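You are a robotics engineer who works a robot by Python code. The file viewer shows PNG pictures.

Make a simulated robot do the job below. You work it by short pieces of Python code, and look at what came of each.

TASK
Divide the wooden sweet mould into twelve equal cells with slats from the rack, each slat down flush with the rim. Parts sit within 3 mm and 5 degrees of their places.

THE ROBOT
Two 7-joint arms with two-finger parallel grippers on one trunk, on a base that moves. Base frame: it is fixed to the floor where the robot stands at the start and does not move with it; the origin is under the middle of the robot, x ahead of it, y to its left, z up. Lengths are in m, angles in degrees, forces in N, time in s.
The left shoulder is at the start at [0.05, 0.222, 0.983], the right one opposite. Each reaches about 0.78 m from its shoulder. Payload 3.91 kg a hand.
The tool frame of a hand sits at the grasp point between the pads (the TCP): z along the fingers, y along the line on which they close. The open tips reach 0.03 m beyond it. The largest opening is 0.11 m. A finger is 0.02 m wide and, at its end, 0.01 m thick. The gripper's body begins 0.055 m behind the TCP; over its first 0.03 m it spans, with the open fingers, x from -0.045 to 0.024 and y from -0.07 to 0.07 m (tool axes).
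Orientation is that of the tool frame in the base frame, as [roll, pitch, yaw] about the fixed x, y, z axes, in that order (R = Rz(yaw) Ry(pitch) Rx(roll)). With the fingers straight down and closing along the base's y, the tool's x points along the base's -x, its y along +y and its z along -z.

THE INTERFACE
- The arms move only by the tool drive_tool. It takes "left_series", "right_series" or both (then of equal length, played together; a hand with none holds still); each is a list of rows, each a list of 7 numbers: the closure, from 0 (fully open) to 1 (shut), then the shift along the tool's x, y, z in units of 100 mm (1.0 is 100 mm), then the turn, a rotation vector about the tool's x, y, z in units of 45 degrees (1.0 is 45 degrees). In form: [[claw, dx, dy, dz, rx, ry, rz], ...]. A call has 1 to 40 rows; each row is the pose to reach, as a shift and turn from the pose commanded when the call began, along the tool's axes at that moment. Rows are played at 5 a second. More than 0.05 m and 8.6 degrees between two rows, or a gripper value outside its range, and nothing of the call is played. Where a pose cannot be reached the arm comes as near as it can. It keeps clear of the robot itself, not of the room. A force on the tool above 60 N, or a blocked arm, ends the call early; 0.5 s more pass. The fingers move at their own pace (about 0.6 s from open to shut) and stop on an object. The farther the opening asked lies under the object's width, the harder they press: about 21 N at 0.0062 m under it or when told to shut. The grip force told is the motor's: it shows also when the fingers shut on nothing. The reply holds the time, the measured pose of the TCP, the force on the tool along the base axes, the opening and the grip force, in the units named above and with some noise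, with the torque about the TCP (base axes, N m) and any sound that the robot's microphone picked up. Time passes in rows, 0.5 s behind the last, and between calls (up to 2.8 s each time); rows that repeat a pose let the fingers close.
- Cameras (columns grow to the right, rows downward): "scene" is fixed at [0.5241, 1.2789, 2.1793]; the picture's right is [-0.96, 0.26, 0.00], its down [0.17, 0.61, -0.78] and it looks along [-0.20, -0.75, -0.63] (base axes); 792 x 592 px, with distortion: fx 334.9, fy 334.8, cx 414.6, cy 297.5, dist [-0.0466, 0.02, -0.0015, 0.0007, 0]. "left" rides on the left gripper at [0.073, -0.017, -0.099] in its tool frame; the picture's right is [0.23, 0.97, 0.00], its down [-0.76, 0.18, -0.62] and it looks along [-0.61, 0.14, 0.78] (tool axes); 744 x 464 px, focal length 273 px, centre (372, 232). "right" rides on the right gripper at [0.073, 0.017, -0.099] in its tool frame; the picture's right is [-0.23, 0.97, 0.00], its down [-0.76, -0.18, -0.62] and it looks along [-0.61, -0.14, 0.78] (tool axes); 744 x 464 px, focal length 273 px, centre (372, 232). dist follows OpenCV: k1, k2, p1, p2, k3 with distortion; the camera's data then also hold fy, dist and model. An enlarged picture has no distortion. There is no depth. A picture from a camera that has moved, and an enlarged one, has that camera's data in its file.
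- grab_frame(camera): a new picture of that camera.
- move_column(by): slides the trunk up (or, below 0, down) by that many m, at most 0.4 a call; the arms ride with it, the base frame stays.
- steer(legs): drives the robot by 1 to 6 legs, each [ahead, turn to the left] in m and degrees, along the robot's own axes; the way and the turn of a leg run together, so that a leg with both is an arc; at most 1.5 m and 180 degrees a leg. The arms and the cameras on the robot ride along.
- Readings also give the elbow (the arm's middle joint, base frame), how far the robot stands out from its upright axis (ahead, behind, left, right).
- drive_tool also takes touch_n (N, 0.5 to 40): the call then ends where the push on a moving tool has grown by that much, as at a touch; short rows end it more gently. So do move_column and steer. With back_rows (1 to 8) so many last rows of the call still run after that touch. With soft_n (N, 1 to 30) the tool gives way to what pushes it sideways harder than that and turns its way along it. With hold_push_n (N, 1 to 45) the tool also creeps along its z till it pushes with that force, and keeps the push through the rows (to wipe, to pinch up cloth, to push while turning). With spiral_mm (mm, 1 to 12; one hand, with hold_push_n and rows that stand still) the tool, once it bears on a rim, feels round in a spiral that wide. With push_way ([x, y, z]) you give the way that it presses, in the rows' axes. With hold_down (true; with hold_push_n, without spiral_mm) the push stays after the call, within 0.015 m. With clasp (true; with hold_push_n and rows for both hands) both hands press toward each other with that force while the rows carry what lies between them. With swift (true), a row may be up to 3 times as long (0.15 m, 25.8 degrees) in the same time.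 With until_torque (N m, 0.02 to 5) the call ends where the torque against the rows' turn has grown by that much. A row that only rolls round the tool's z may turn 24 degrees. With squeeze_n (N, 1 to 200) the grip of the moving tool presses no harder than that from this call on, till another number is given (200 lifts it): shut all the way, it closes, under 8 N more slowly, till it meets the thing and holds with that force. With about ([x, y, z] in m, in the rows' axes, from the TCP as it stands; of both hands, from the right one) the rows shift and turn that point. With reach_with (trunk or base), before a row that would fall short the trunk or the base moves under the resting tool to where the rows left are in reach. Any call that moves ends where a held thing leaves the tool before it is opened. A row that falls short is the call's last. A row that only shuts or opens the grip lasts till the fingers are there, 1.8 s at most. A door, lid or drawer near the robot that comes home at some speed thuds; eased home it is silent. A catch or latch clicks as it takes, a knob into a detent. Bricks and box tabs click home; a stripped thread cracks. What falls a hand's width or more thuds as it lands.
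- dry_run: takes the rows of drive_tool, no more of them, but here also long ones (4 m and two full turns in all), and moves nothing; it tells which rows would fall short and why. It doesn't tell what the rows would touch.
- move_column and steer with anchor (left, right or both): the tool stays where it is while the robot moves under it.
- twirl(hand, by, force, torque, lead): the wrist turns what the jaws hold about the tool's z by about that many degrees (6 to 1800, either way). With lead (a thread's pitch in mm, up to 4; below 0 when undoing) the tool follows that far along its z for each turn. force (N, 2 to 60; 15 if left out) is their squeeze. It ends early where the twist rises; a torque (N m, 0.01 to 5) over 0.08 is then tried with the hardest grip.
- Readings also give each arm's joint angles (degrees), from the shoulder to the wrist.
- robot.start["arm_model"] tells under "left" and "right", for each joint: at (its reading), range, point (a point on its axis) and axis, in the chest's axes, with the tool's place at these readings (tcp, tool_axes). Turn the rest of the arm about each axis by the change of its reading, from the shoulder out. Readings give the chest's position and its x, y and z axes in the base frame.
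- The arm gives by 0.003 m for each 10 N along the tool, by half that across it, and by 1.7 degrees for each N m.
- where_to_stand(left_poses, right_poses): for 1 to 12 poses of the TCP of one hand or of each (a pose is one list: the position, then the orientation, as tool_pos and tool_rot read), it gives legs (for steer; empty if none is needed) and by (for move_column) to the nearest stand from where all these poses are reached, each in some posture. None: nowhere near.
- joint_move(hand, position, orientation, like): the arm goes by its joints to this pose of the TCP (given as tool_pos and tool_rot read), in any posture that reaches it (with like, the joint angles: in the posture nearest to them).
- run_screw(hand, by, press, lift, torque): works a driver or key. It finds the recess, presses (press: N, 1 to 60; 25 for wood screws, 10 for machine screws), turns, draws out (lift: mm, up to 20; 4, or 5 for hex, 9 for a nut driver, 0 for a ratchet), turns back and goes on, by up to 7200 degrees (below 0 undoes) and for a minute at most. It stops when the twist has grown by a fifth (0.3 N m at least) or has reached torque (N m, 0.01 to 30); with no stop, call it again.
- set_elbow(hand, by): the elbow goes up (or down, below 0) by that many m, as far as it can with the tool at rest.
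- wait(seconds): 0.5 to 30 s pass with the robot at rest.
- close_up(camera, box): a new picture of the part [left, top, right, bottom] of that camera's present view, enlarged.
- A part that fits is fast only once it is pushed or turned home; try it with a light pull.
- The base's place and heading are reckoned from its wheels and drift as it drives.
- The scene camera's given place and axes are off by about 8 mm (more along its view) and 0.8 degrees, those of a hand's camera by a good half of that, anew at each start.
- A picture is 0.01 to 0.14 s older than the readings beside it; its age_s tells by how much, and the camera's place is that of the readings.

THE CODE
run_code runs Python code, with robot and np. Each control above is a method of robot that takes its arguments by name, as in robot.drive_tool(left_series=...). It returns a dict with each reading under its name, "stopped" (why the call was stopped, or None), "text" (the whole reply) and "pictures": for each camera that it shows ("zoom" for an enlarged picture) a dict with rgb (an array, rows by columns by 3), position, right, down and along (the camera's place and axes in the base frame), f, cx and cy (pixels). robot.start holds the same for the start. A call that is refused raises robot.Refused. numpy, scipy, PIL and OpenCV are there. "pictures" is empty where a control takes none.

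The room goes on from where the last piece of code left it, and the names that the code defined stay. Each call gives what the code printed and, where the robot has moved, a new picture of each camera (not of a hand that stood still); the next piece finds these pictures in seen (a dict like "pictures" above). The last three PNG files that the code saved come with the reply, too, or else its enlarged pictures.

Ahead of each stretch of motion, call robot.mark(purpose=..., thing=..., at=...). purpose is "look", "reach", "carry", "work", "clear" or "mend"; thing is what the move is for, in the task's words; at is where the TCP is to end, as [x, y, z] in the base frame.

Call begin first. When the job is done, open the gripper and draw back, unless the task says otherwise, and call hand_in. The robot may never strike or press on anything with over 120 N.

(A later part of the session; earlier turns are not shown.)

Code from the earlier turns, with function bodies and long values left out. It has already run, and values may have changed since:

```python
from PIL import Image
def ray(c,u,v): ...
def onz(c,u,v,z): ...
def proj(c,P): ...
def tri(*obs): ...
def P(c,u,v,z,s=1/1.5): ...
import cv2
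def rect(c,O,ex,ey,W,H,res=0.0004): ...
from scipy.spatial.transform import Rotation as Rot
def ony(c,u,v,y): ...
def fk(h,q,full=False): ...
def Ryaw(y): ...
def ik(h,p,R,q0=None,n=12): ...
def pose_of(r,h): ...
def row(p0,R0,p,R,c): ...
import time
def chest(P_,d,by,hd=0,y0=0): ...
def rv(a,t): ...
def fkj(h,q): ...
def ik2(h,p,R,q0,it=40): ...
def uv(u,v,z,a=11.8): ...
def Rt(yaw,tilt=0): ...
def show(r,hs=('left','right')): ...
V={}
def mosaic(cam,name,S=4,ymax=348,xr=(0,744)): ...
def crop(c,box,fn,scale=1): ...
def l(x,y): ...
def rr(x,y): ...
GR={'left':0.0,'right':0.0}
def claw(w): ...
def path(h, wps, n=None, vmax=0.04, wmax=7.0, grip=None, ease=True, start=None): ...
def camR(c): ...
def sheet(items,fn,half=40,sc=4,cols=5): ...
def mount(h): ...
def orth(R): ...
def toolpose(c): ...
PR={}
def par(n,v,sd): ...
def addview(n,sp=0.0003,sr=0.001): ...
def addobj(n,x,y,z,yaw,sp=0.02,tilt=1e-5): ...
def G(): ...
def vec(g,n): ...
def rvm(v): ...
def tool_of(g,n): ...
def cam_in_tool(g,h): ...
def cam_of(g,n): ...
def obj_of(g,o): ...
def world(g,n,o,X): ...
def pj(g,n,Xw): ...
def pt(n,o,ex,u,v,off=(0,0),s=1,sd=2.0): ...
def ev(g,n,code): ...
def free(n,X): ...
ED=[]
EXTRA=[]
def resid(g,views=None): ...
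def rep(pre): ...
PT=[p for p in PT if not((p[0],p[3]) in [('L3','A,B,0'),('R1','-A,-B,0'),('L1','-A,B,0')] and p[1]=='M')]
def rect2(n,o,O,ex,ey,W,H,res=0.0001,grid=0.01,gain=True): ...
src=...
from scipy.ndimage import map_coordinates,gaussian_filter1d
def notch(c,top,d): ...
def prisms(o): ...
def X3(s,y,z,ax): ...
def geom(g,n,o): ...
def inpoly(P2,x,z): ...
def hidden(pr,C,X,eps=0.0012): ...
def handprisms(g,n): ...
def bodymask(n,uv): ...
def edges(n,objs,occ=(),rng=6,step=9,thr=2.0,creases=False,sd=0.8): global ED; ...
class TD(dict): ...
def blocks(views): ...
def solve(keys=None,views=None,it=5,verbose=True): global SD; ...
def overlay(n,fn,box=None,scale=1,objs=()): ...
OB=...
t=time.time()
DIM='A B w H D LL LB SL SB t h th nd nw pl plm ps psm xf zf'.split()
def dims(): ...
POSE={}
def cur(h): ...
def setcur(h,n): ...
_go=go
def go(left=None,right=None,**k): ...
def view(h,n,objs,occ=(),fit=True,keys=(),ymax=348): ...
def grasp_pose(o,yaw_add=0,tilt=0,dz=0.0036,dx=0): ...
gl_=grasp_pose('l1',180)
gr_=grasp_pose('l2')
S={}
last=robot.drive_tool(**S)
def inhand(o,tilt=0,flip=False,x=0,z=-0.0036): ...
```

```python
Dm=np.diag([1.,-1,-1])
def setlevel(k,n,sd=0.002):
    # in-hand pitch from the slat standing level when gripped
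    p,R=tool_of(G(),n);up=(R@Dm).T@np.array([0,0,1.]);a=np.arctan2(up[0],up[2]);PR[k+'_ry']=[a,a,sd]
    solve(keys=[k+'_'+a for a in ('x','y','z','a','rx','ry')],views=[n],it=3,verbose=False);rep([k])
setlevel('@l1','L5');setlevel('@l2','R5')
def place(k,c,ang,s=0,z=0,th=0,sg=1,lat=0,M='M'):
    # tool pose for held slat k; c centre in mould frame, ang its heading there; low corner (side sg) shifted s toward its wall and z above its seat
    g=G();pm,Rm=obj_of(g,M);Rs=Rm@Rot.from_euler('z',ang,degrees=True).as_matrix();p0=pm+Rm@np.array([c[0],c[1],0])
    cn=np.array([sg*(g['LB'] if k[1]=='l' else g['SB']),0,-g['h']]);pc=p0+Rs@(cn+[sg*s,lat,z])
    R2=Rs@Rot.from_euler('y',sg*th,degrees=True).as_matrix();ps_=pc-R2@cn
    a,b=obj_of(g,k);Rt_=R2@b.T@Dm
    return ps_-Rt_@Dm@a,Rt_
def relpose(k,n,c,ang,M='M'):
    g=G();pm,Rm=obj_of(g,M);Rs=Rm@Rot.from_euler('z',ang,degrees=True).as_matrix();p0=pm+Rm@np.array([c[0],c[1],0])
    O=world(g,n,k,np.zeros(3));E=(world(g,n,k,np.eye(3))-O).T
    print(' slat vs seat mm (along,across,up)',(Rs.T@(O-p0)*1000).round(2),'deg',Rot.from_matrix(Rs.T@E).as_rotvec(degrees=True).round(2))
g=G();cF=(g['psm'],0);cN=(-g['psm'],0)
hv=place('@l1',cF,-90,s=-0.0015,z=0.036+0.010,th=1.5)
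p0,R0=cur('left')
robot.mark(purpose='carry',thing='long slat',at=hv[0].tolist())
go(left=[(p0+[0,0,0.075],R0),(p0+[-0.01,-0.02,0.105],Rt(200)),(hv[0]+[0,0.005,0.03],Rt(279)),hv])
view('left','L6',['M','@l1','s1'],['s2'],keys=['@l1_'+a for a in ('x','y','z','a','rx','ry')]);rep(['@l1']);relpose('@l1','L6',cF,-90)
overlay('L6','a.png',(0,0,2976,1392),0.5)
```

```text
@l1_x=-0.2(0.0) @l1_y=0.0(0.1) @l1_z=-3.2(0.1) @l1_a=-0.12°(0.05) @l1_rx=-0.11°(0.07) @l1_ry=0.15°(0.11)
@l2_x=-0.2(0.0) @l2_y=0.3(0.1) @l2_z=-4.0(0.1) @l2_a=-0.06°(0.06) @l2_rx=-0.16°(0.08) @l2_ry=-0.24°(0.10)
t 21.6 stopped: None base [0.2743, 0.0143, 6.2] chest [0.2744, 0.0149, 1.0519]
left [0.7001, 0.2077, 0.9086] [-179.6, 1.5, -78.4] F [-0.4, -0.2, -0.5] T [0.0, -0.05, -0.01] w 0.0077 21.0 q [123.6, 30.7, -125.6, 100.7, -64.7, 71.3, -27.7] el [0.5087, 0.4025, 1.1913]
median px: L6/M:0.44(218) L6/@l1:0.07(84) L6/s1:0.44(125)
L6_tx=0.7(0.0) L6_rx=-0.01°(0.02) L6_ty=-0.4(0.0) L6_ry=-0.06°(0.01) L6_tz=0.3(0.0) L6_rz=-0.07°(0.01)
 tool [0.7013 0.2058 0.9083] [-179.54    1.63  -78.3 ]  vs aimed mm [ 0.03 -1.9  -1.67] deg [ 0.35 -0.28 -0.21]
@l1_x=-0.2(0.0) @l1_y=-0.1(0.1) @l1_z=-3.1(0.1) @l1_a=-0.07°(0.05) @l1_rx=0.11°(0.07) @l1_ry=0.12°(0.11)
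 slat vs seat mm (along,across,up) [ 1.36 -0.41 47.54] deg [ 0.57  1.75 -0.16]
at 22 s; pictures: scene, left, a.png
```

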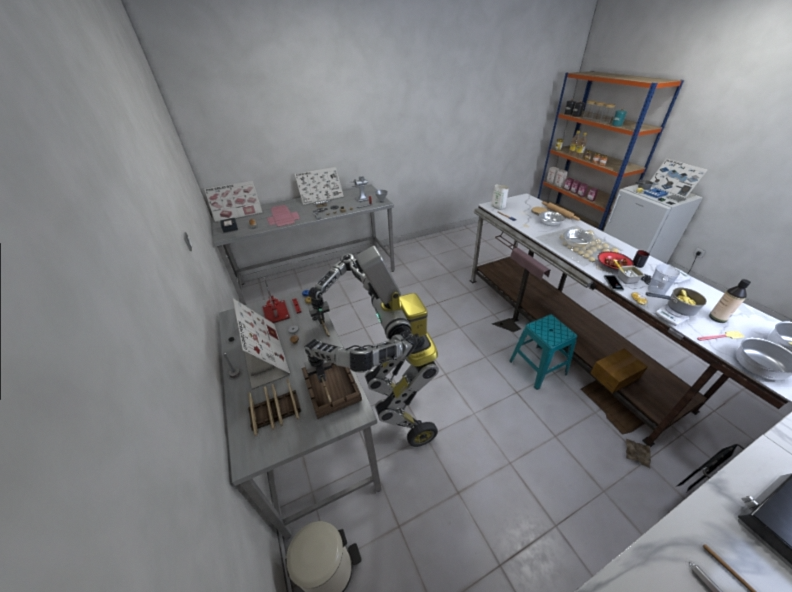

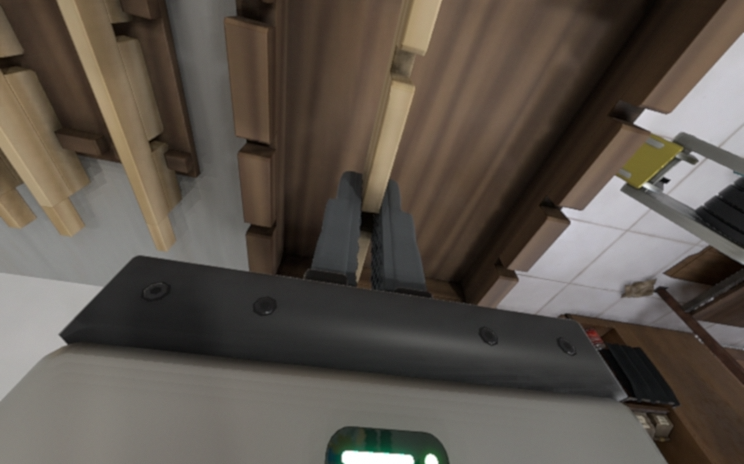

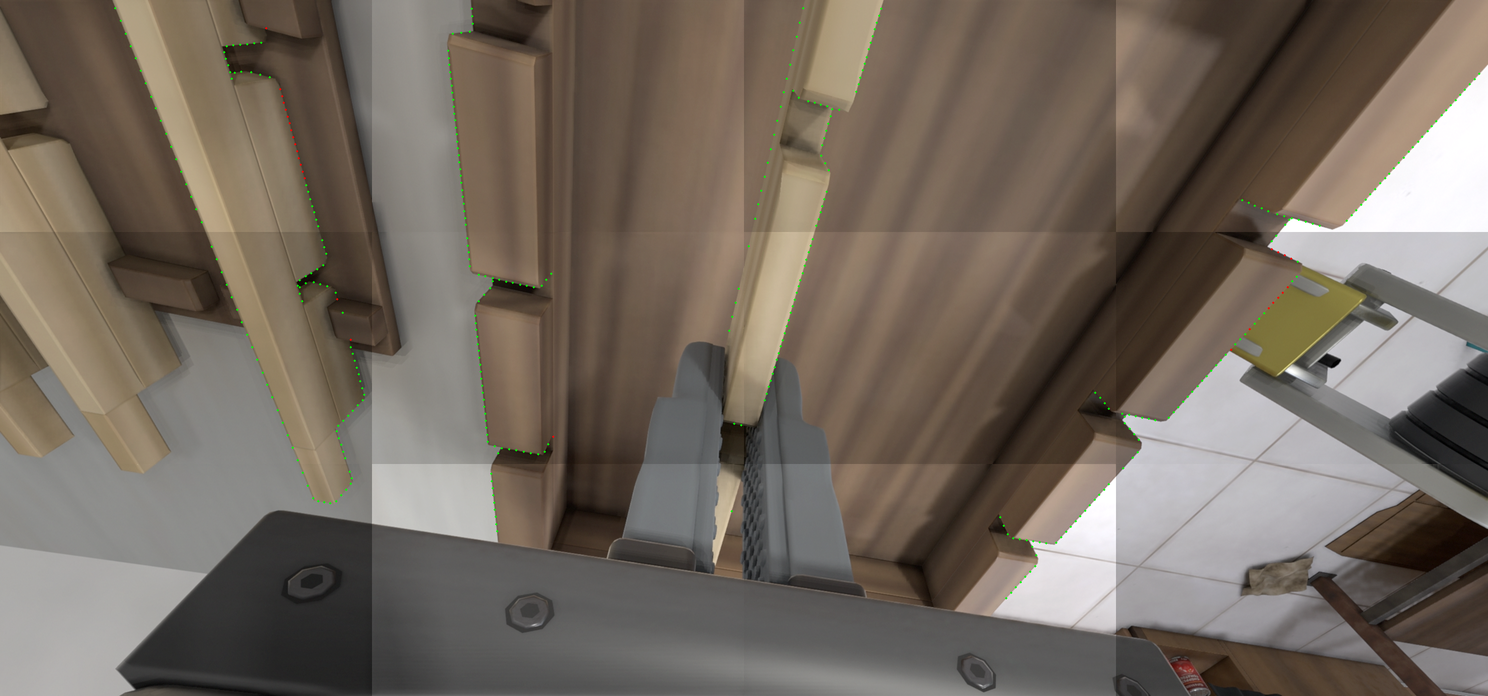

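```python
t=time.time();solve(it=3,verbose=False);print(time.time()-t)
rep(['left','right','M','s1','@l1','L6']);dims();setcur('left','L6');relpose('@l1','L6',cF,-90)
def rows_for(h,poses,c=None):
    p0,R0=cur(h);return [row(p0,R0,p,R,GR[h] if c is None else c) for p,R in poses]
def insert(h,k,c,ang,sg=1,th=1.5,touch=6,M='M',seq=None,**kw):
    global last
    seq=seq or [(-1.5,40,th),(-1.5,36.5,th),(-1.5,33.5,th),(-1.3,32.7,th),(0,32.7,th),(0.4,32.5,th*0.9),(0.4,32,th*0.4),(0.4,30.5,0),(0.3,27,0),(0,22,0),(0,17.5,0),(0,14,0),(0,11,0),(0,7,0),(0,3.5,0),(0,1,0),(0,-0.6,0),(0,-1.5,0)]
    ps=[place(k,c,ang,s=s/1000,z=z/1000,th=t_,sg=sg,M=M) for s,z,t_ in seq]
    S={h+'_series':rows_for(h,ps)};t=robot.dry_run(**S)['text']
    if 'every row is in reach' not in t: print(t);return
    robot.mark(purpose='carry',thing=('long' if k[1]=='l' else 'short')+' slat into the mould',at=ps[-1][0].tolist())
    last=robot.drive_tool(**S,touch_n=touch,**kw);show(last,(h,));print([x for x in last['text'].split('\n') if 'sound' in x.lower() or 'stop' in x.lower()])
    POSE[h]=pose_of(last,h) if last['stopped'] else ps[-1]
    return last
insert('left','@l1',cF,-90)
view('left','L7',['M','s1'],['s2','@l1']);relpose('@l1','L7',cF,-90)
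overlay('L7','a.png',(0,0,2976,1392),0.5,['@l1'])
r=robot.close_up(camera='scene',box=[290,345,375,425])
```

```text
2.1707887649536133
left_tx=0.3(0.2) left_rx=0.06°(0.03) left_ty=3.0(0.1) left_ry=-0.44°(0.03) left_tz=2.3(0.9) left_rz=0.30°(0.04)
right_tx=0.7(0.2) right_rx=-0.46°(0.04) right_ty=0.8(0.2) right_ry=0.38°(0.05) right_tz=2.0(0.9) right_rz=0.59°(0.04)
M_x=669.1(0.2) M_y=200.9(0.1) M_z=857.7(0.9) M_a=11.79°(0.03)
s1_x=850.1(0.2) s1_y=238.7(0.2) s1_z=841.7(0.9) s1_a=101.76°(0.03) s1_rx=-0.13°(0.10)
@l1_x=-0.1(0.2) @l1_y=-0.0(0.1) @l1_z=-3.1(0.9) @l1_a=-0.12°(0.05) @l1_rx=-0.03°(0.07) @l1_ry=0.13°(0.10)
L6_tx=0.5(0.2) L6_rx=0.02°(0.04) L6_ty=-0.2(0.2) L6_ry=-0.04°(0.03) L6_tz=0.2(0.2) L6_rz=-0.04°(0.03)
{'A': 107.73, 'B': 137.76, 'w': 17.83, 'H': 60.37, 'D': 35.23, 'LL': 149.24, 'LB': 119.21, 'SL': 119.32, 'SB': 89.35, 't': 7.95, 'h': 36.11, 'th': 14.16, 'nd': 18.22, 'nw': 8.74, 'pl': 61.94, 'plm': 61.98, 'ps': 32.71, 'psm': 32.68, 'xf': 9.58, 'zf': 29.57}
 slat vs seat mm (along,across,up) [ 1.34 -0.32 47.48] deg [ 0.41  1.79 -0.18]
t 25.4 stopped: None base [0.2743, 0.0143, 6.2] chest [0.2741, 0.0148, 1.0519]
left [0.7009, 0.2099, 0.8614] [-179.9, -0.1, -77.8] F [-0.6, 0.7, 2.3] T [0.24, 0.06, -0.07] w 0.0077 20.9 q [116.0, 32.6, -124.6, 101.6, -71.2, 67.3, -25.5] el [0.5176, 0.412, 1.1549]
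[]
median px: L7/M:0.24(122) L7/s1:0.59(102)
L7_tx=0.1(0.0) L7_rx=0.06°(0.02) L7_ty=-0.2(0.0) L7_ry=-0.02°(0.01) L7_tz=0.7(0.0) L7_rz=0.00°(0.01)
 tool [0.7011 0.2091 0.8607] [-179.85   -0.03  -77.91]  vs aimed mm [-0.1   1.59  1.49] deg [ 0.13 -0.1   0.18]
 slat vs seat mm (along,across,up) [-1.59  0.24 -0.01] deg [0.12 0.1  0.18]
at 25 s; pictures: scene, left, a.png
```

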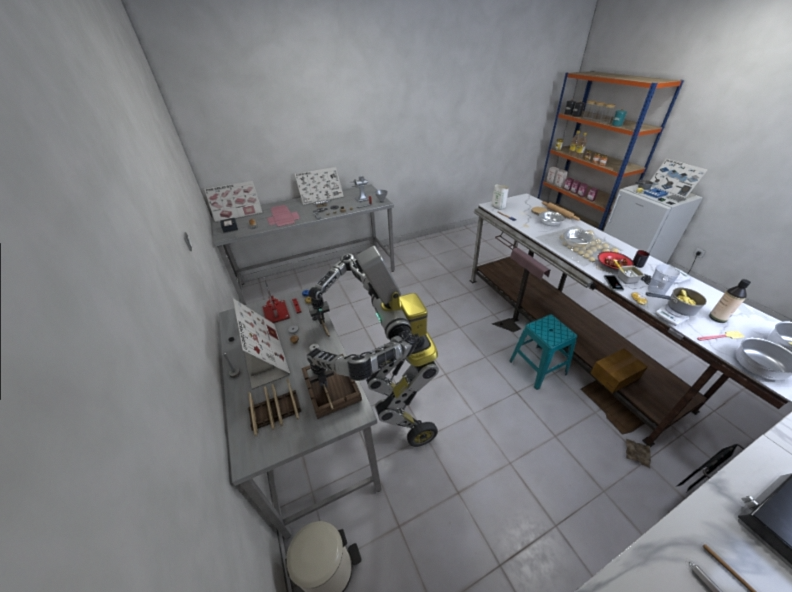

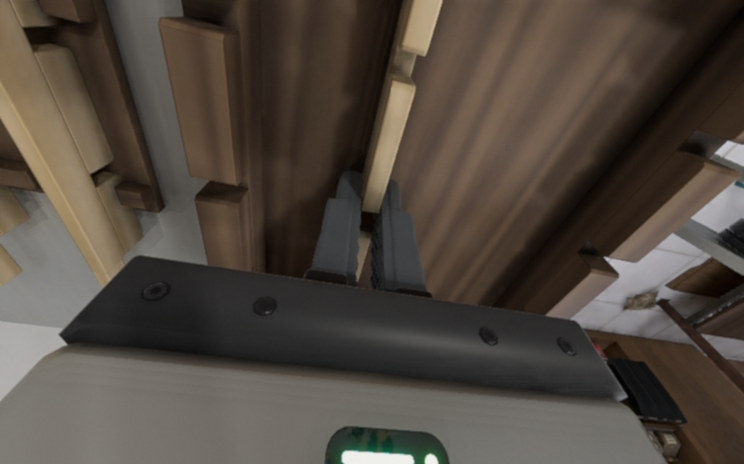

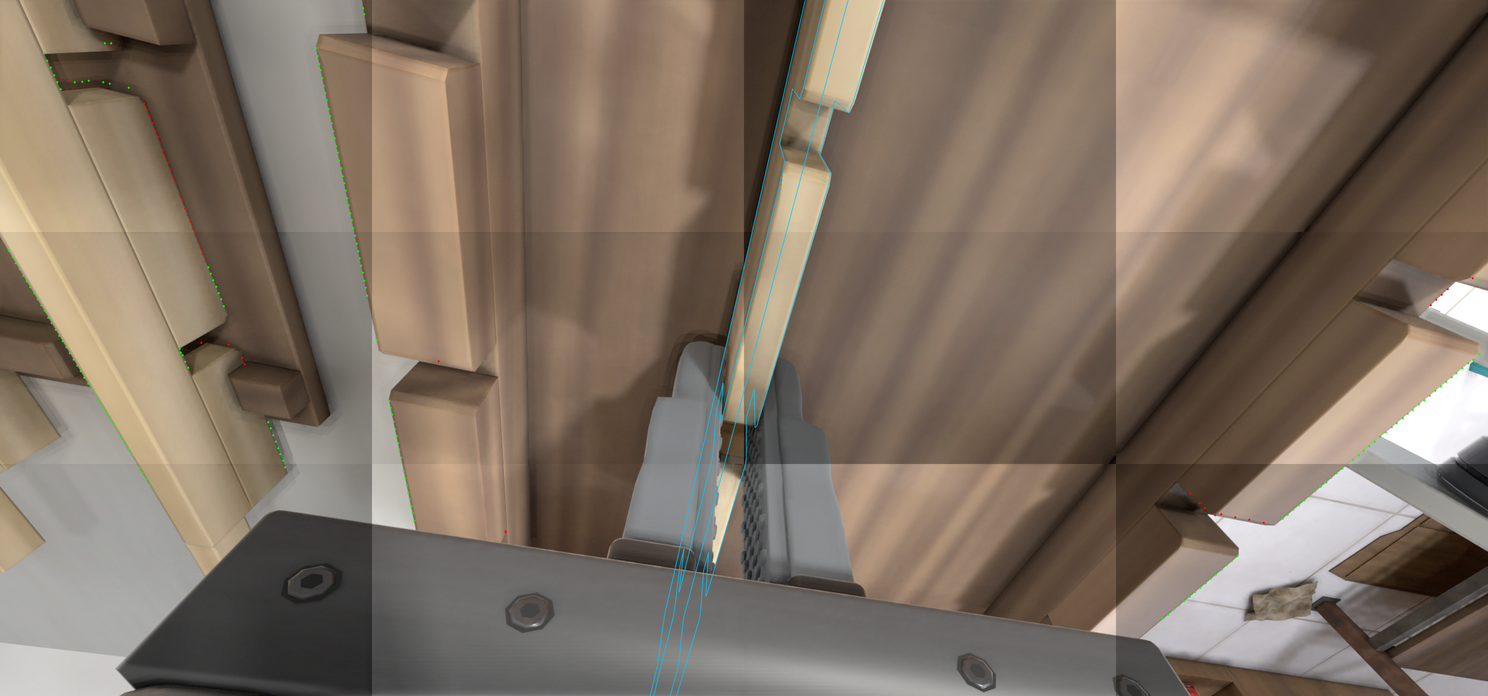

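```python
def refit(n,objs,occ=(),keys=(),rgs=(24,12,5),pose=True):
    for rg in rgs:
        edges(n,objs,occ,rng=rg,step=14);solve(keys=([n+'_'+a+b for a in 'tr' for b in 'xyz'] if pose else [])+list(keys),views=[n],it=4,verbose=rg==rgs[-1])
def view(h,n,objs,occ=(),fit=True,keys=(),ymax=348):
    c=mosaic(h,n,ymax=ymax);c['tp'],c['tR']=toolpose(c);c['w']=last[h+'_width'];addview(n,0.0007,0.001);OB[n]=objs
    if fit:
        refit(n,objs,occ,keys)
        rep([n]);p,R=tool_of(G(),n)
        print(' tool',p,Rot.from_matrix(R).as_euler('xyz',degrees=True).round(2),' vs aimed mm',((p-POSE[h][0])*1000).round(2),'deg',Rot.from_matrix(R@POSE[h][1].T).as_rotvec(degrees=True).round(2))
        setcur(h,n)
    return c
refit('L7',['M','s1'],['s2','@l1']);rep(['L7']);relpose('@l1','L7',cF,-90);setcur('left','L7')
overlay('L7','a.png',(0,0,2976,1392),0.5)
r=robot.close_up(camera='scene',box=[290,345,375,425]);Image.fromarray(r['pictures']['zoom']['rgb']).resize((1188,882),Image.LANCZOS).save('b.png')
```

```text
median px: L7/M:0.54(179) L7/s1:0.58(126)
L7_tx=0.3(0.0) L7_rx=0.02°(0.02) L7_ty=-1.4(0.0) L7_ry=-0.01°(0.01) L7_tz=0.7(0.0) L7_rz=-0.03°(0.01)
 slat vs seat mm (along,across,up) [-0.35  0.27  0.01] deg [0.11 0.07 0.15]
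at 25 s; pictures: a.png, b.png
```

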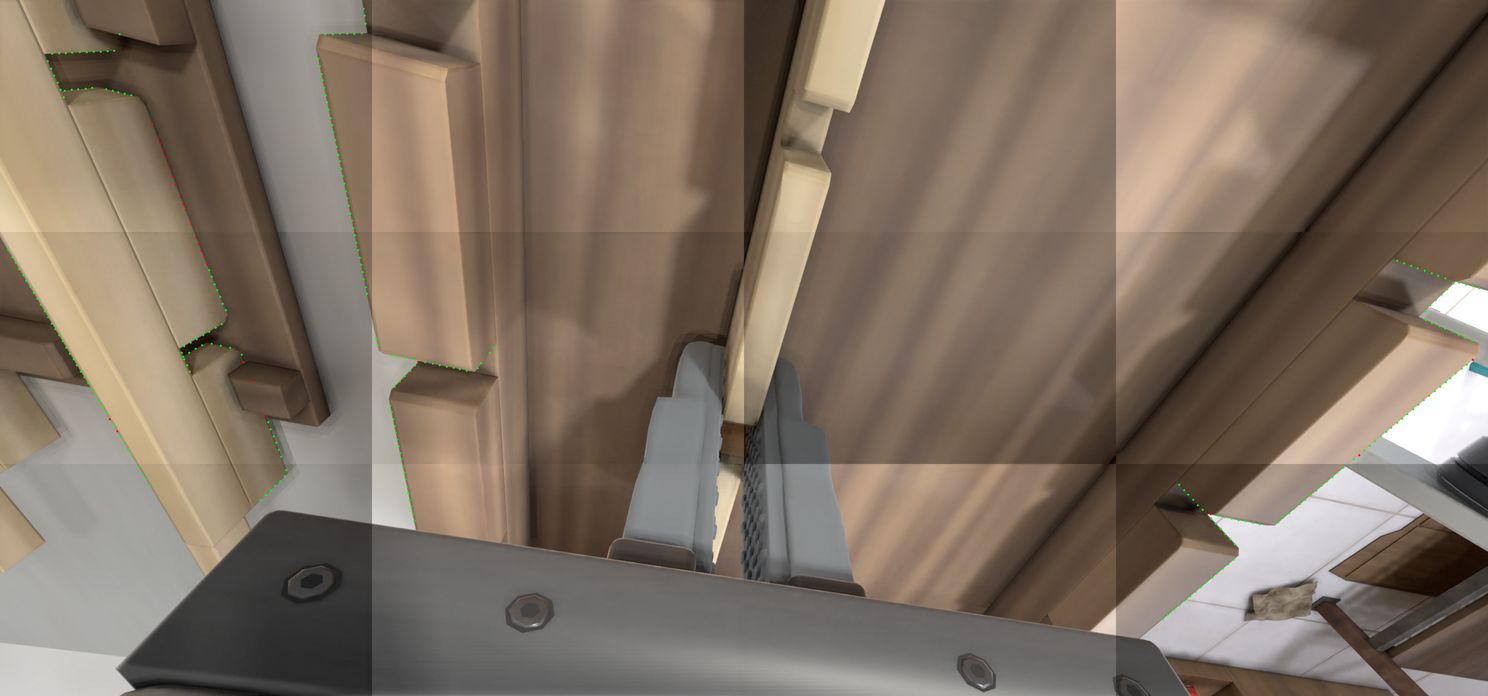

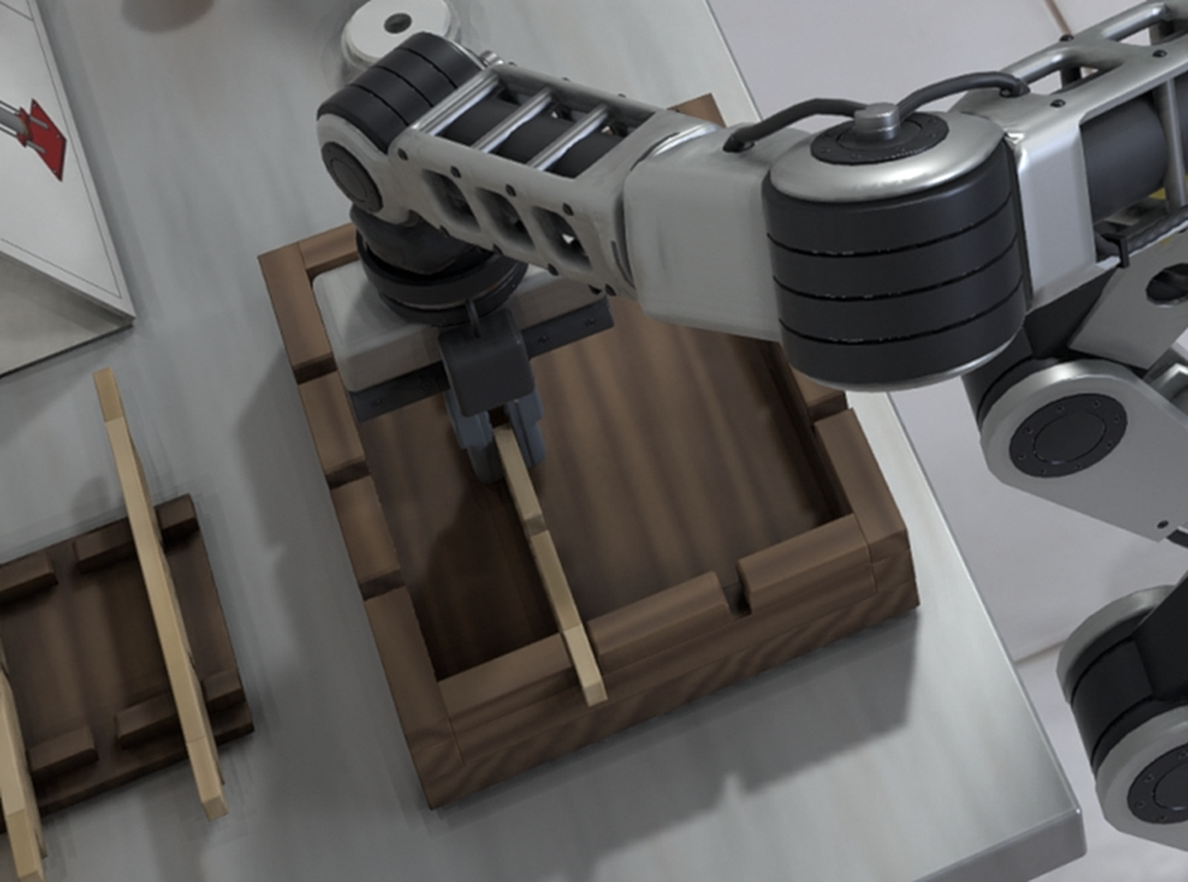

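```python
def play(S,kw={}):
    global last
    n=max(len(v) for v in S.values())
    S={k:v+[v[-1]]*(n-len(v)) for k,v in S.items()};t=robot.dry_run(**S)['text']
    if 'every row is in reach' not in t: print('DRY',t);return None
    last=robot.drive_tool(**S,**kw);show(last,[k.split('_')[0] for k in S]);return last
def release_rows(h,wps,w=0.028,**pk):
    GR[h]=claw(w);p0,R0=cur(h)
    return [row(p0,R0,p0,R0,GR[h]),row(p0,R0,p0+[0,0,0.0005],R0,GR[h])]+path(h,wps,**pk)
gs1=grasp_pose('s1',180,dz=0.0066)
p0,R0=cur('left');lw=[(p0+[0,0,0.06],R0),(p0+[0.03,0.006,0.085],R0),(gs1[0]+[0,0,0.10],gs1[1])]
hv=place('@l2',cN,90,s=-0.0015,z=0.036+0.010,th=1.5)
p0,R0=cur('right');rw=[(p0+[0,0,0.07],R0),(p0+[-0.005,0.04,0.10],R0),(hv[0]+[0.006,-0.03,0.03],hv[1]),hv]
robot.mark(purpose='carry',thing='second long slat (left hand lets go and goes on to the rack)',at=hv[0].tolist())
r=play({'left_series':release_rows('left',lw),'right_series':path('right',rw)})
if r:
    POSE['left']=lw[-1];POSE['right']=hv
    addobj('l3',*place('@l1',cF,-90)[0][:2],PR['M_z'][0],-78.2,0.002,0.005)
    p,R=obj_of(G(),'M');q=p+R@[cF[0],0,0]
    for a,v in zip('xyz',q): PR['l3_'+a][:2]=[v,v]
    K2=['@l2_'+a for a in ('x','y','z','a','rx','ry')]
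    view('right','R6',['M','@l2'],['l3'],keys=K2);rep(['@l2']);relpose('@l2','R6',cN,90)
    overlay('R6','a.png',(0,0,2976,1392),0.5,['l3'])
```

```text
t 29.4 stopped: None base [0.2743, 0.0143, 6.2] chest [0.274, 0.0148, 1.0532]
left [0.8494, 0.2402, 0.9459] [180.0, -0.2, -77.8] F [0.0, 0.1, -0.3] T [-0.02, 0.01, 0.0] w 0.0277 0.0 q [108.2, 14.1, -116.1, 45.1, -62.3, 88.0, -57.6] el [0.575, 0.3253, 1.1325]
right [0.6371, 0.1945, 0.9091] [-179.9, 2.0, 101.9] F [0.2, 1.1, -0.6] T [-0.02, 0.03, -0.02] w 0.0079 21.2 q [110.4, -14.2, -104.5, 71.7, -65.1, 80.7, -14.8] el [0.6018, -0.0817, 1.1457]
median px: R6/M:0.20(196) R6/@l2:0.09(89)
R6_tx=0.0(0.1) R6_rx=-0.06°(0.03) R6_ty=0.7(0.0) R6_ry=0.02°(0.03) R6_tz=-0.0(0.0) R6_rz=0.08°(0.01)
 tool [0.6389 0.1948 0.9093] [-179.97    2.14  101.85]  vs aimed mm [ 1.46  0.65 -1.48] deg [-0.36 -0.16  0.03]
@l2_x=-0.3(0.0) @l2_y=0.4(0.1) @l2_z=-4.6(0.1) @l2_a=-0.09°(0.06) @l2_rx=-0.23°(0.08) @l2_ry=-0.26°(0.11)
 slat vs seat mm (along,across,up) [-0.29 -1.43 47.01] deg [-0.2   1.88 -0.03]
at 29 s; pictures: scene, right, left, a.png
```

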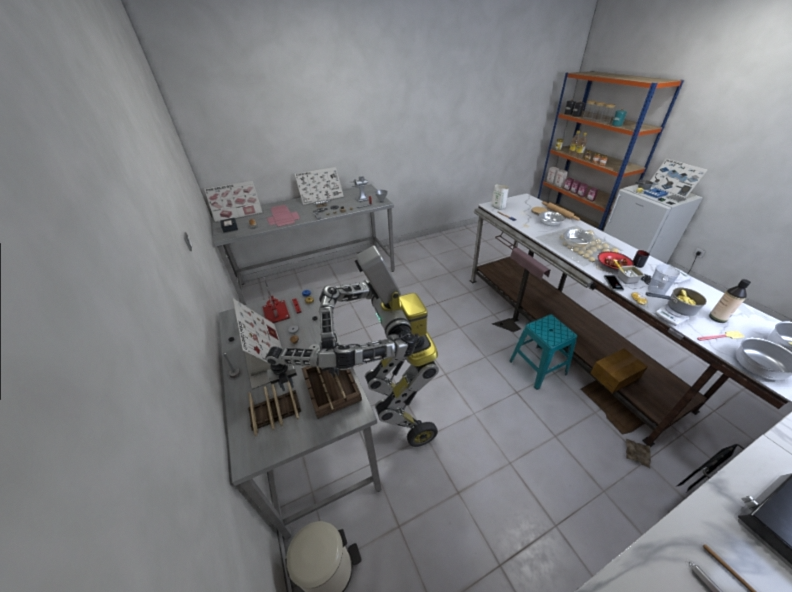

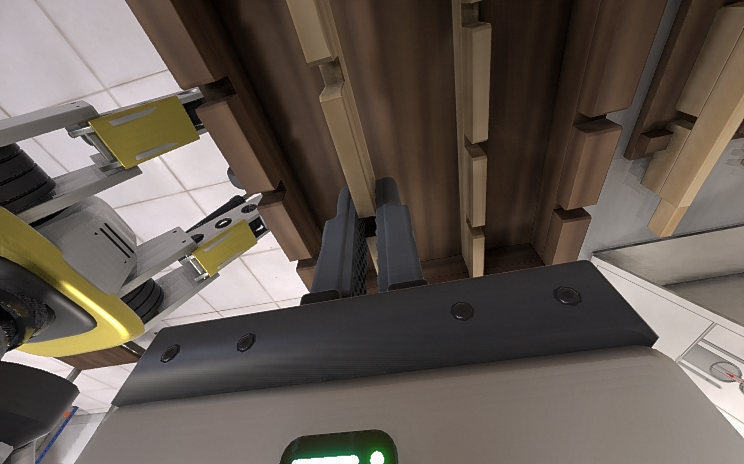

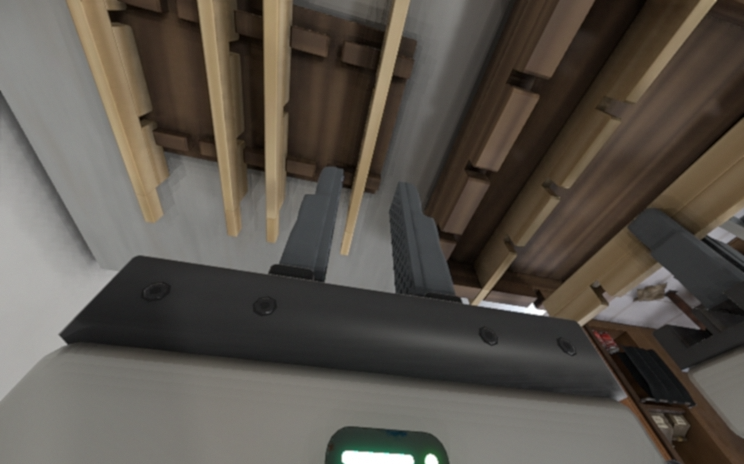

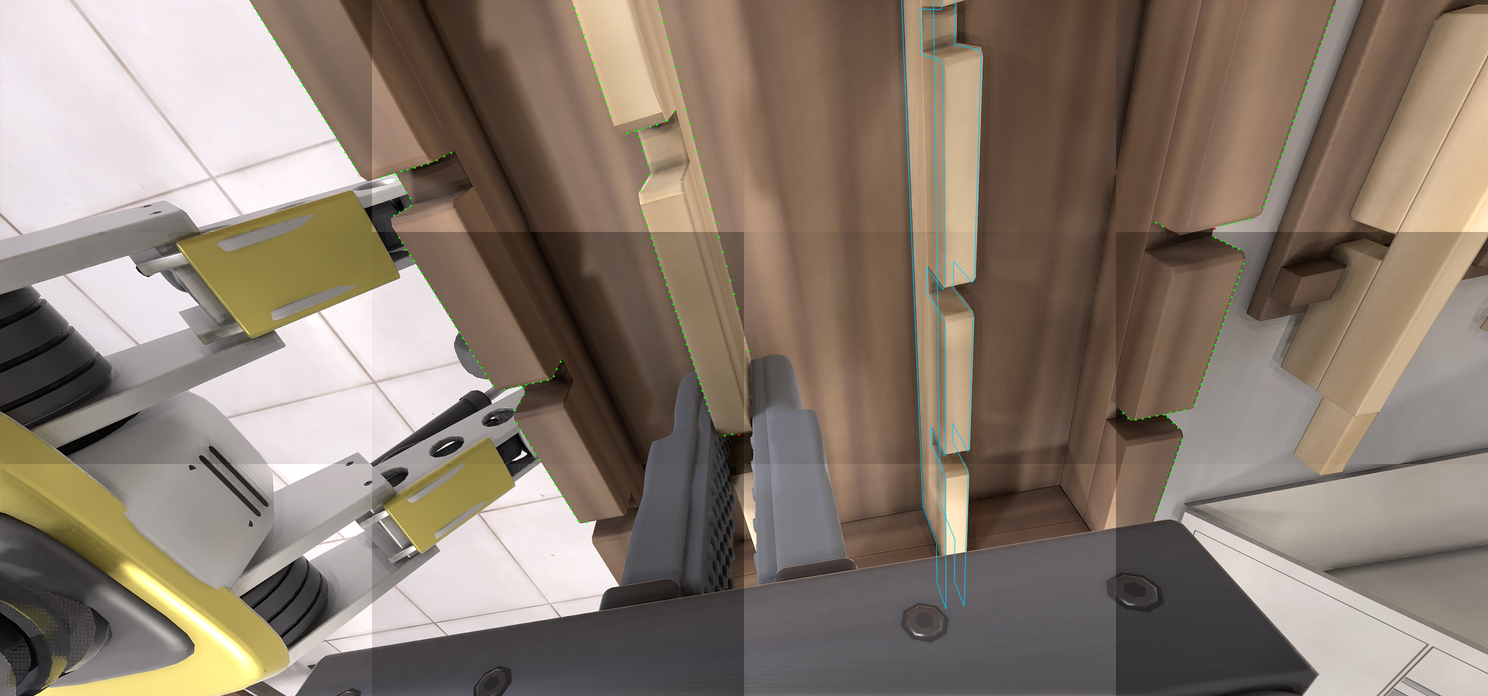

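```python
view('left','L8',['M','s1','s2','s3','s4','l3'],keys=['l3_x','l3_y','l3_z','l3_a','l3_rx','l3_ry']);rep(['l3','M'])
insert('right','@l2',cN,90)
view('right','R7',['M','l3'],['@l2']);refit('R7',['@l2'],keys=K2,rgs=(8,4),pose=False);rep(['@l2']);relpose('@l2','R7',cN,90)
overlay('R7','a.png',(0,0,2976,1392),0.5);overlay('L8','c.png',(0,0,2976,1392),0.5)
r=robot.close_up(camera='scene',box=[290,345,375,425]);Image.fromarray(r['pictures']['zoom']['rgb']).save('b.png')
```

```text
median px: L8/M:0.38(136) L8/s1:0.58(107) L8/s2:1.09(88) L8/s3:0.24(103) L8/s4:0.25(116) L8/l3:0.22(165)
L8_tx=-0.0(0.0) L8_rx=0.04°(0.02) L8_ty=-0.5(0.0) L8_ry=-0.04°(0.01) L8_tz=-0.0(0.0) L8_rz=-0.04°(0.01)
 tool [0.8507 0.2386 0.9448] [-179.98   -0.17  -77.96]  vs aimed mm [ 0.62 -0.06 -3.45] deg [-0.16 -0.06  0.28]
l3_x=701.3(0.2) l3_y=208.0(0.0) l3_z=857.3(0.2) l3_a=-78.35°(0.07) l3_rx=0.14°(0.14) l3_ry=0.11°(0.09)
M_x=669.1(0.0) M_y=200.9(0.0) M_z=857.7(0.0) M_a=11.79°(0.00)
t 33.2 stopped: None base [0.2743, 0.0143, 6.2] chest [0.274, 0.0148, 1.0532]
right [0.6365, 0.194, 0.862] [-179.8, 0.3, 101.9] F [0.0, -0.2, 0.7] T [0.09, 0.0, -0.02] w 0.0079 21.2 q [105.6, -13.7, -107.9, 74.3, -68.7, 74.5, -13.2] el [0.6119, -0.0812, 1.122]
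[]
median px: R7/M:0.51(186) R7/l3:0.76(124)
R7_tx=0.2(0.0) R7_rx=-0.08°(0.03) R7_ty=1.0(0.0) R7_ry=-0.05°(0.01) R7_tz=1.3(0.0) R7_rz=0.07°(0.01)
 tool [0.637  0.1941 0.8614] [-179.88    0.27  101.86]  vs aimed mm [-0.47 -0.51  0.63] deg [ 0.   -0.11 -0.01]
median px: R7/M:0.51(186) R7/l3:0.76(124) R7/@l2:0.14(89)
@l2_x=-0.3(0.0) @l2_y=0.4(0.1) @l2_z=-4.7(0.1) @l2_a=-0.09°(0.06) @l2_rx=-0.25°(0.08) @l2_ry=-0.28°(0.11)
 slat vs seat mm (along,across,up) [-0.42  0.58 -0.98] deg [-0.13 -0.   -0.02]
at 33 s; pictures: scene, right, a.png, c.png, b.png
```

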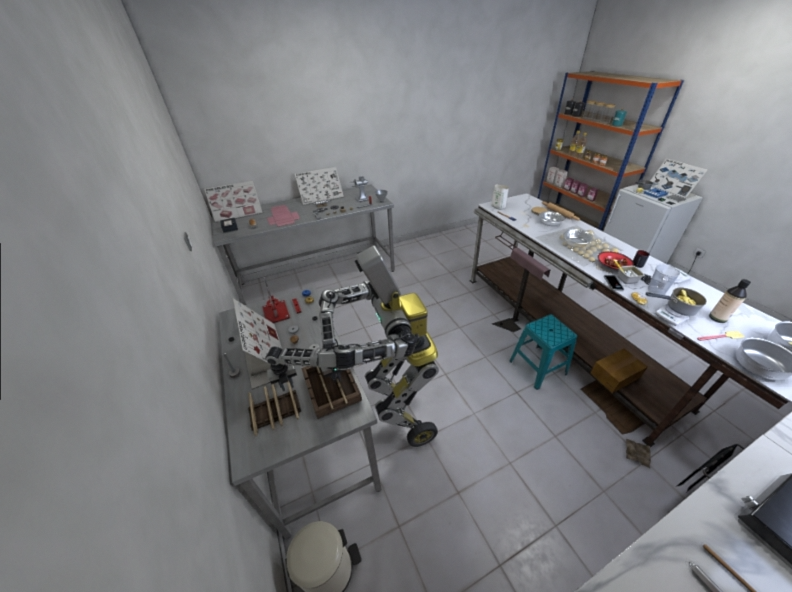

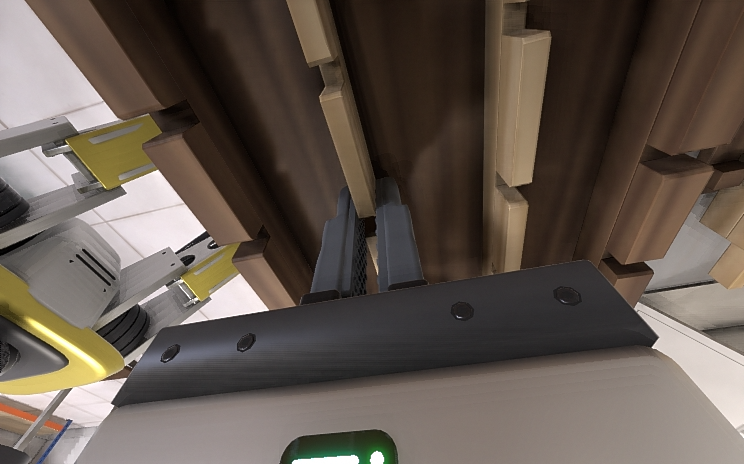

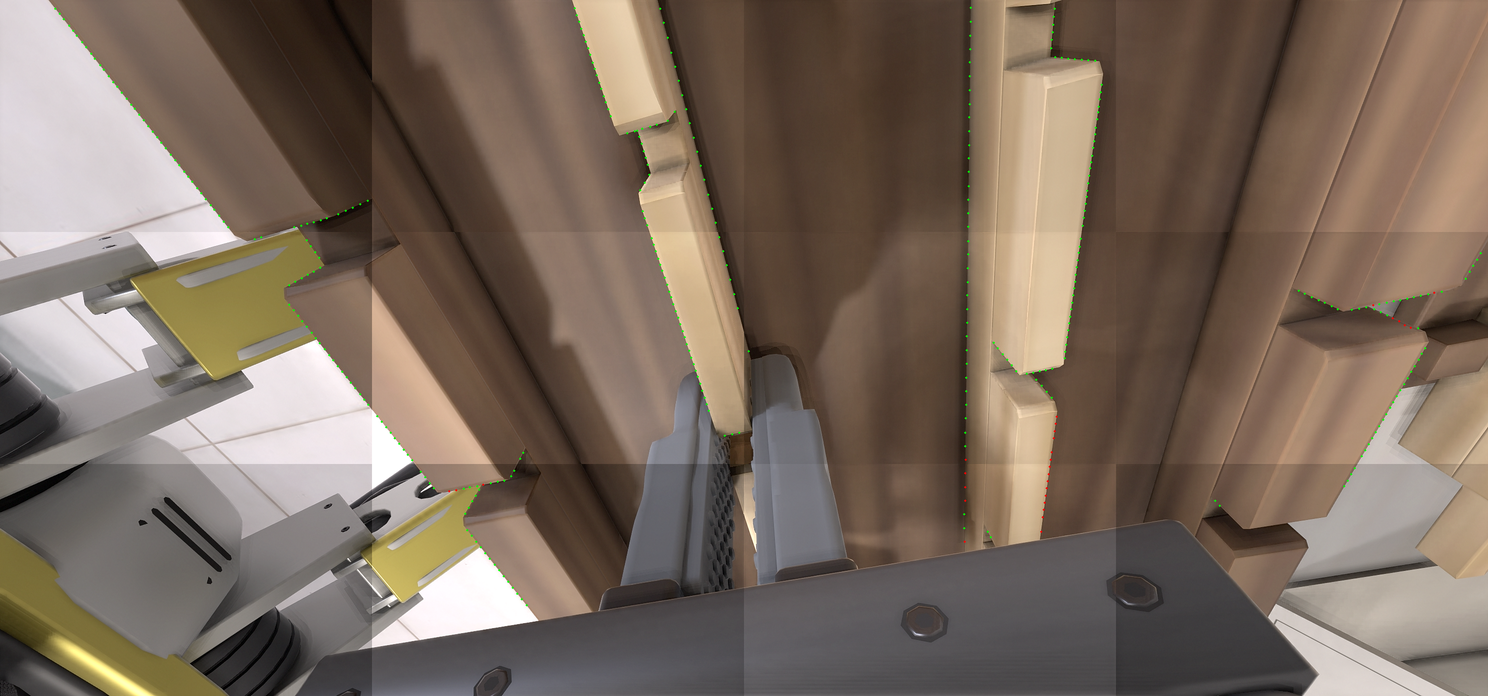

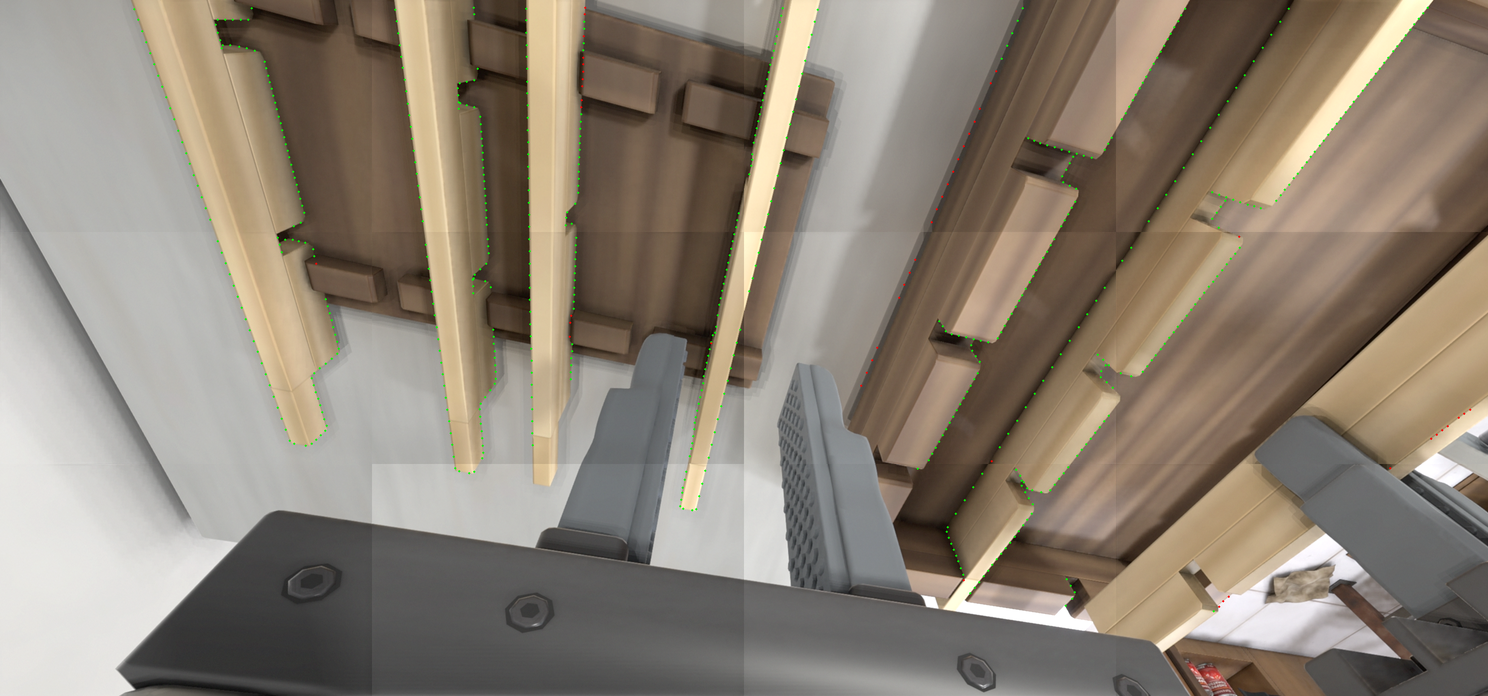

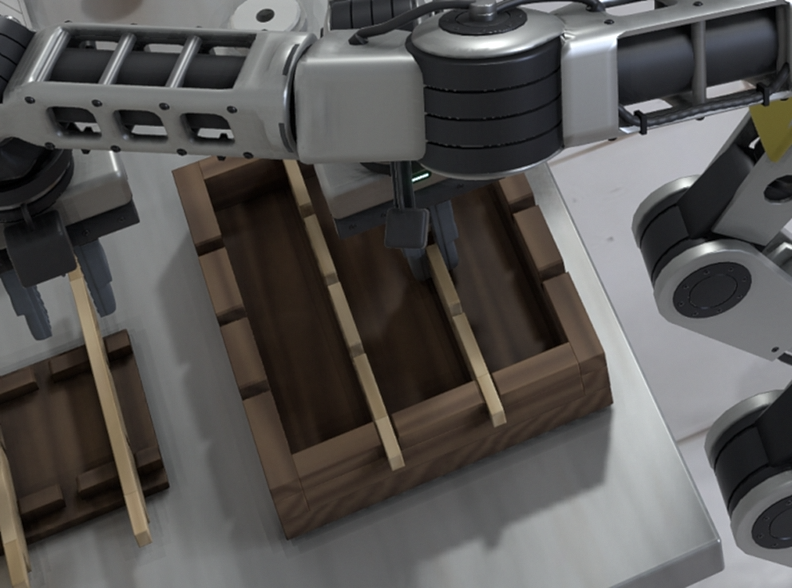

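```python
# freeze l3's history: refine rack slats with all views so far
solve(it=3,verbose=False);rep(['M','s1','s2','s3','s4','l3']);setcur('left','L8');setcur('right','R7')
p0,R0=cur('right');rw=[(p0+[0.001,-0.005,0.04],R0),(p0+[0.005,-0.10,0.09],R0),([0.60,-0.20,1.04],Rt(115))]
gs1=grasp_pose('s1',180,dz=0.0056)
lw=[(gs1[0]+[0,0,0.05],gs1[1]),gs1]
lr=path('left',lw,vmax=0.02);p0,R0=cur('left');lr=[row(p0,R0,p0,R0,GR['left'])]*5+lr
robot.mark(purpose='reach',thing='first short slat (right hand lets go and draws back)',at=gs1[0].tolist())
r=play({'left_series':lr,'right_series':release_rows('right',rw)})
if r:
    POSE['left']=gs1;POSE['right']=rw[-1]
    view('left','L9',['s1','s2','s3','M'],['l3'])
    overlay('L9','a.png',(0,0,2976,1392),0.5)
```

```text
M_x=669.0(0.1) M_y=201.0(0.1) M_z=857.8(0.8) M_a=11.80°(0.03)
s1_x=849.9(0.2) s1_y=238.8(0.2) s1_z=841.9(0.8) s1_a=101.77°(0.03) s1_rx=-0.27°(0.07)
s2_x=920.2(0.2) s2_y=253.4(0.2) s2_z=842.2(0.8) s2_a=101.80°(0.04) s2_rx=-0.24°(0.11)
s3_x=955.6(0.2) s3_y=260.8(0.2) s3_z=841.8(0.8) s3_a=101.78°(0.04) s3_rx=-0.02°(0.12)
s4_x=1026.0(0.3) s4_y=275.5(0.2) s4_z=842.0(0.8) s4_a=101.73°(0.04) s4_rx=-0.53°(0.14)
l3_x=701.4(0.2) l3_y=208.1(0.1) l3_z=857.7(0.8) l3_a=-78.23°(0.04) l3_rx=0.04°(0.07) l3_ry=0.02°(0.04)
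t 37.3 stopped: None base [0.2743, 0.0143, 6.2] chest [0.2736, 0.014, 1.0525]
left [0.8484, 0.2409, 0.8492] [179.5, -0.1, -78.5] F [0.1, -0.7, 0.4] T [0.0, 0.0, -0.01] w 0.0277 0.3 q [100.5, 14.8, -120.0, 48.2, -63.5, 77.8, -56.8] el [0.5801, 0.3302, 1.093]
right [0.5994, -0.2007, 1.0381] [179.8, -0.2, 115.3] F [0.9, 0.3, 0.8] T [0.0, 0.0, 0.01] w 0.0276 0.0 q [130.5, 65.5, -96.1, 124.5, -58.1, 105.2, -46.5] el [0.482, -0.4526, 1.1414]
median px: L9/s1:0.28(121) L9/s2:0.42(96) L9/s3:0.24(110) L9/M:0.33(136)
L9_tx=1.3(0.0) L9_rx=-0.02°(0.02) L9_ty=-0.6(0.0) L9_ry=-0.02°(0.02) L9_tz=-0.1(0.0) L9_rz=-0.02°(0.01)
 tool [0.85   0.2398 0.8495] [179.49   0.02 -78.43]  vs aimed mm [0.09 1.05 1.94] deg [-0.08  0.5  -0.2 ]
at 37 s; pictures: scene, right, left, a.png
```

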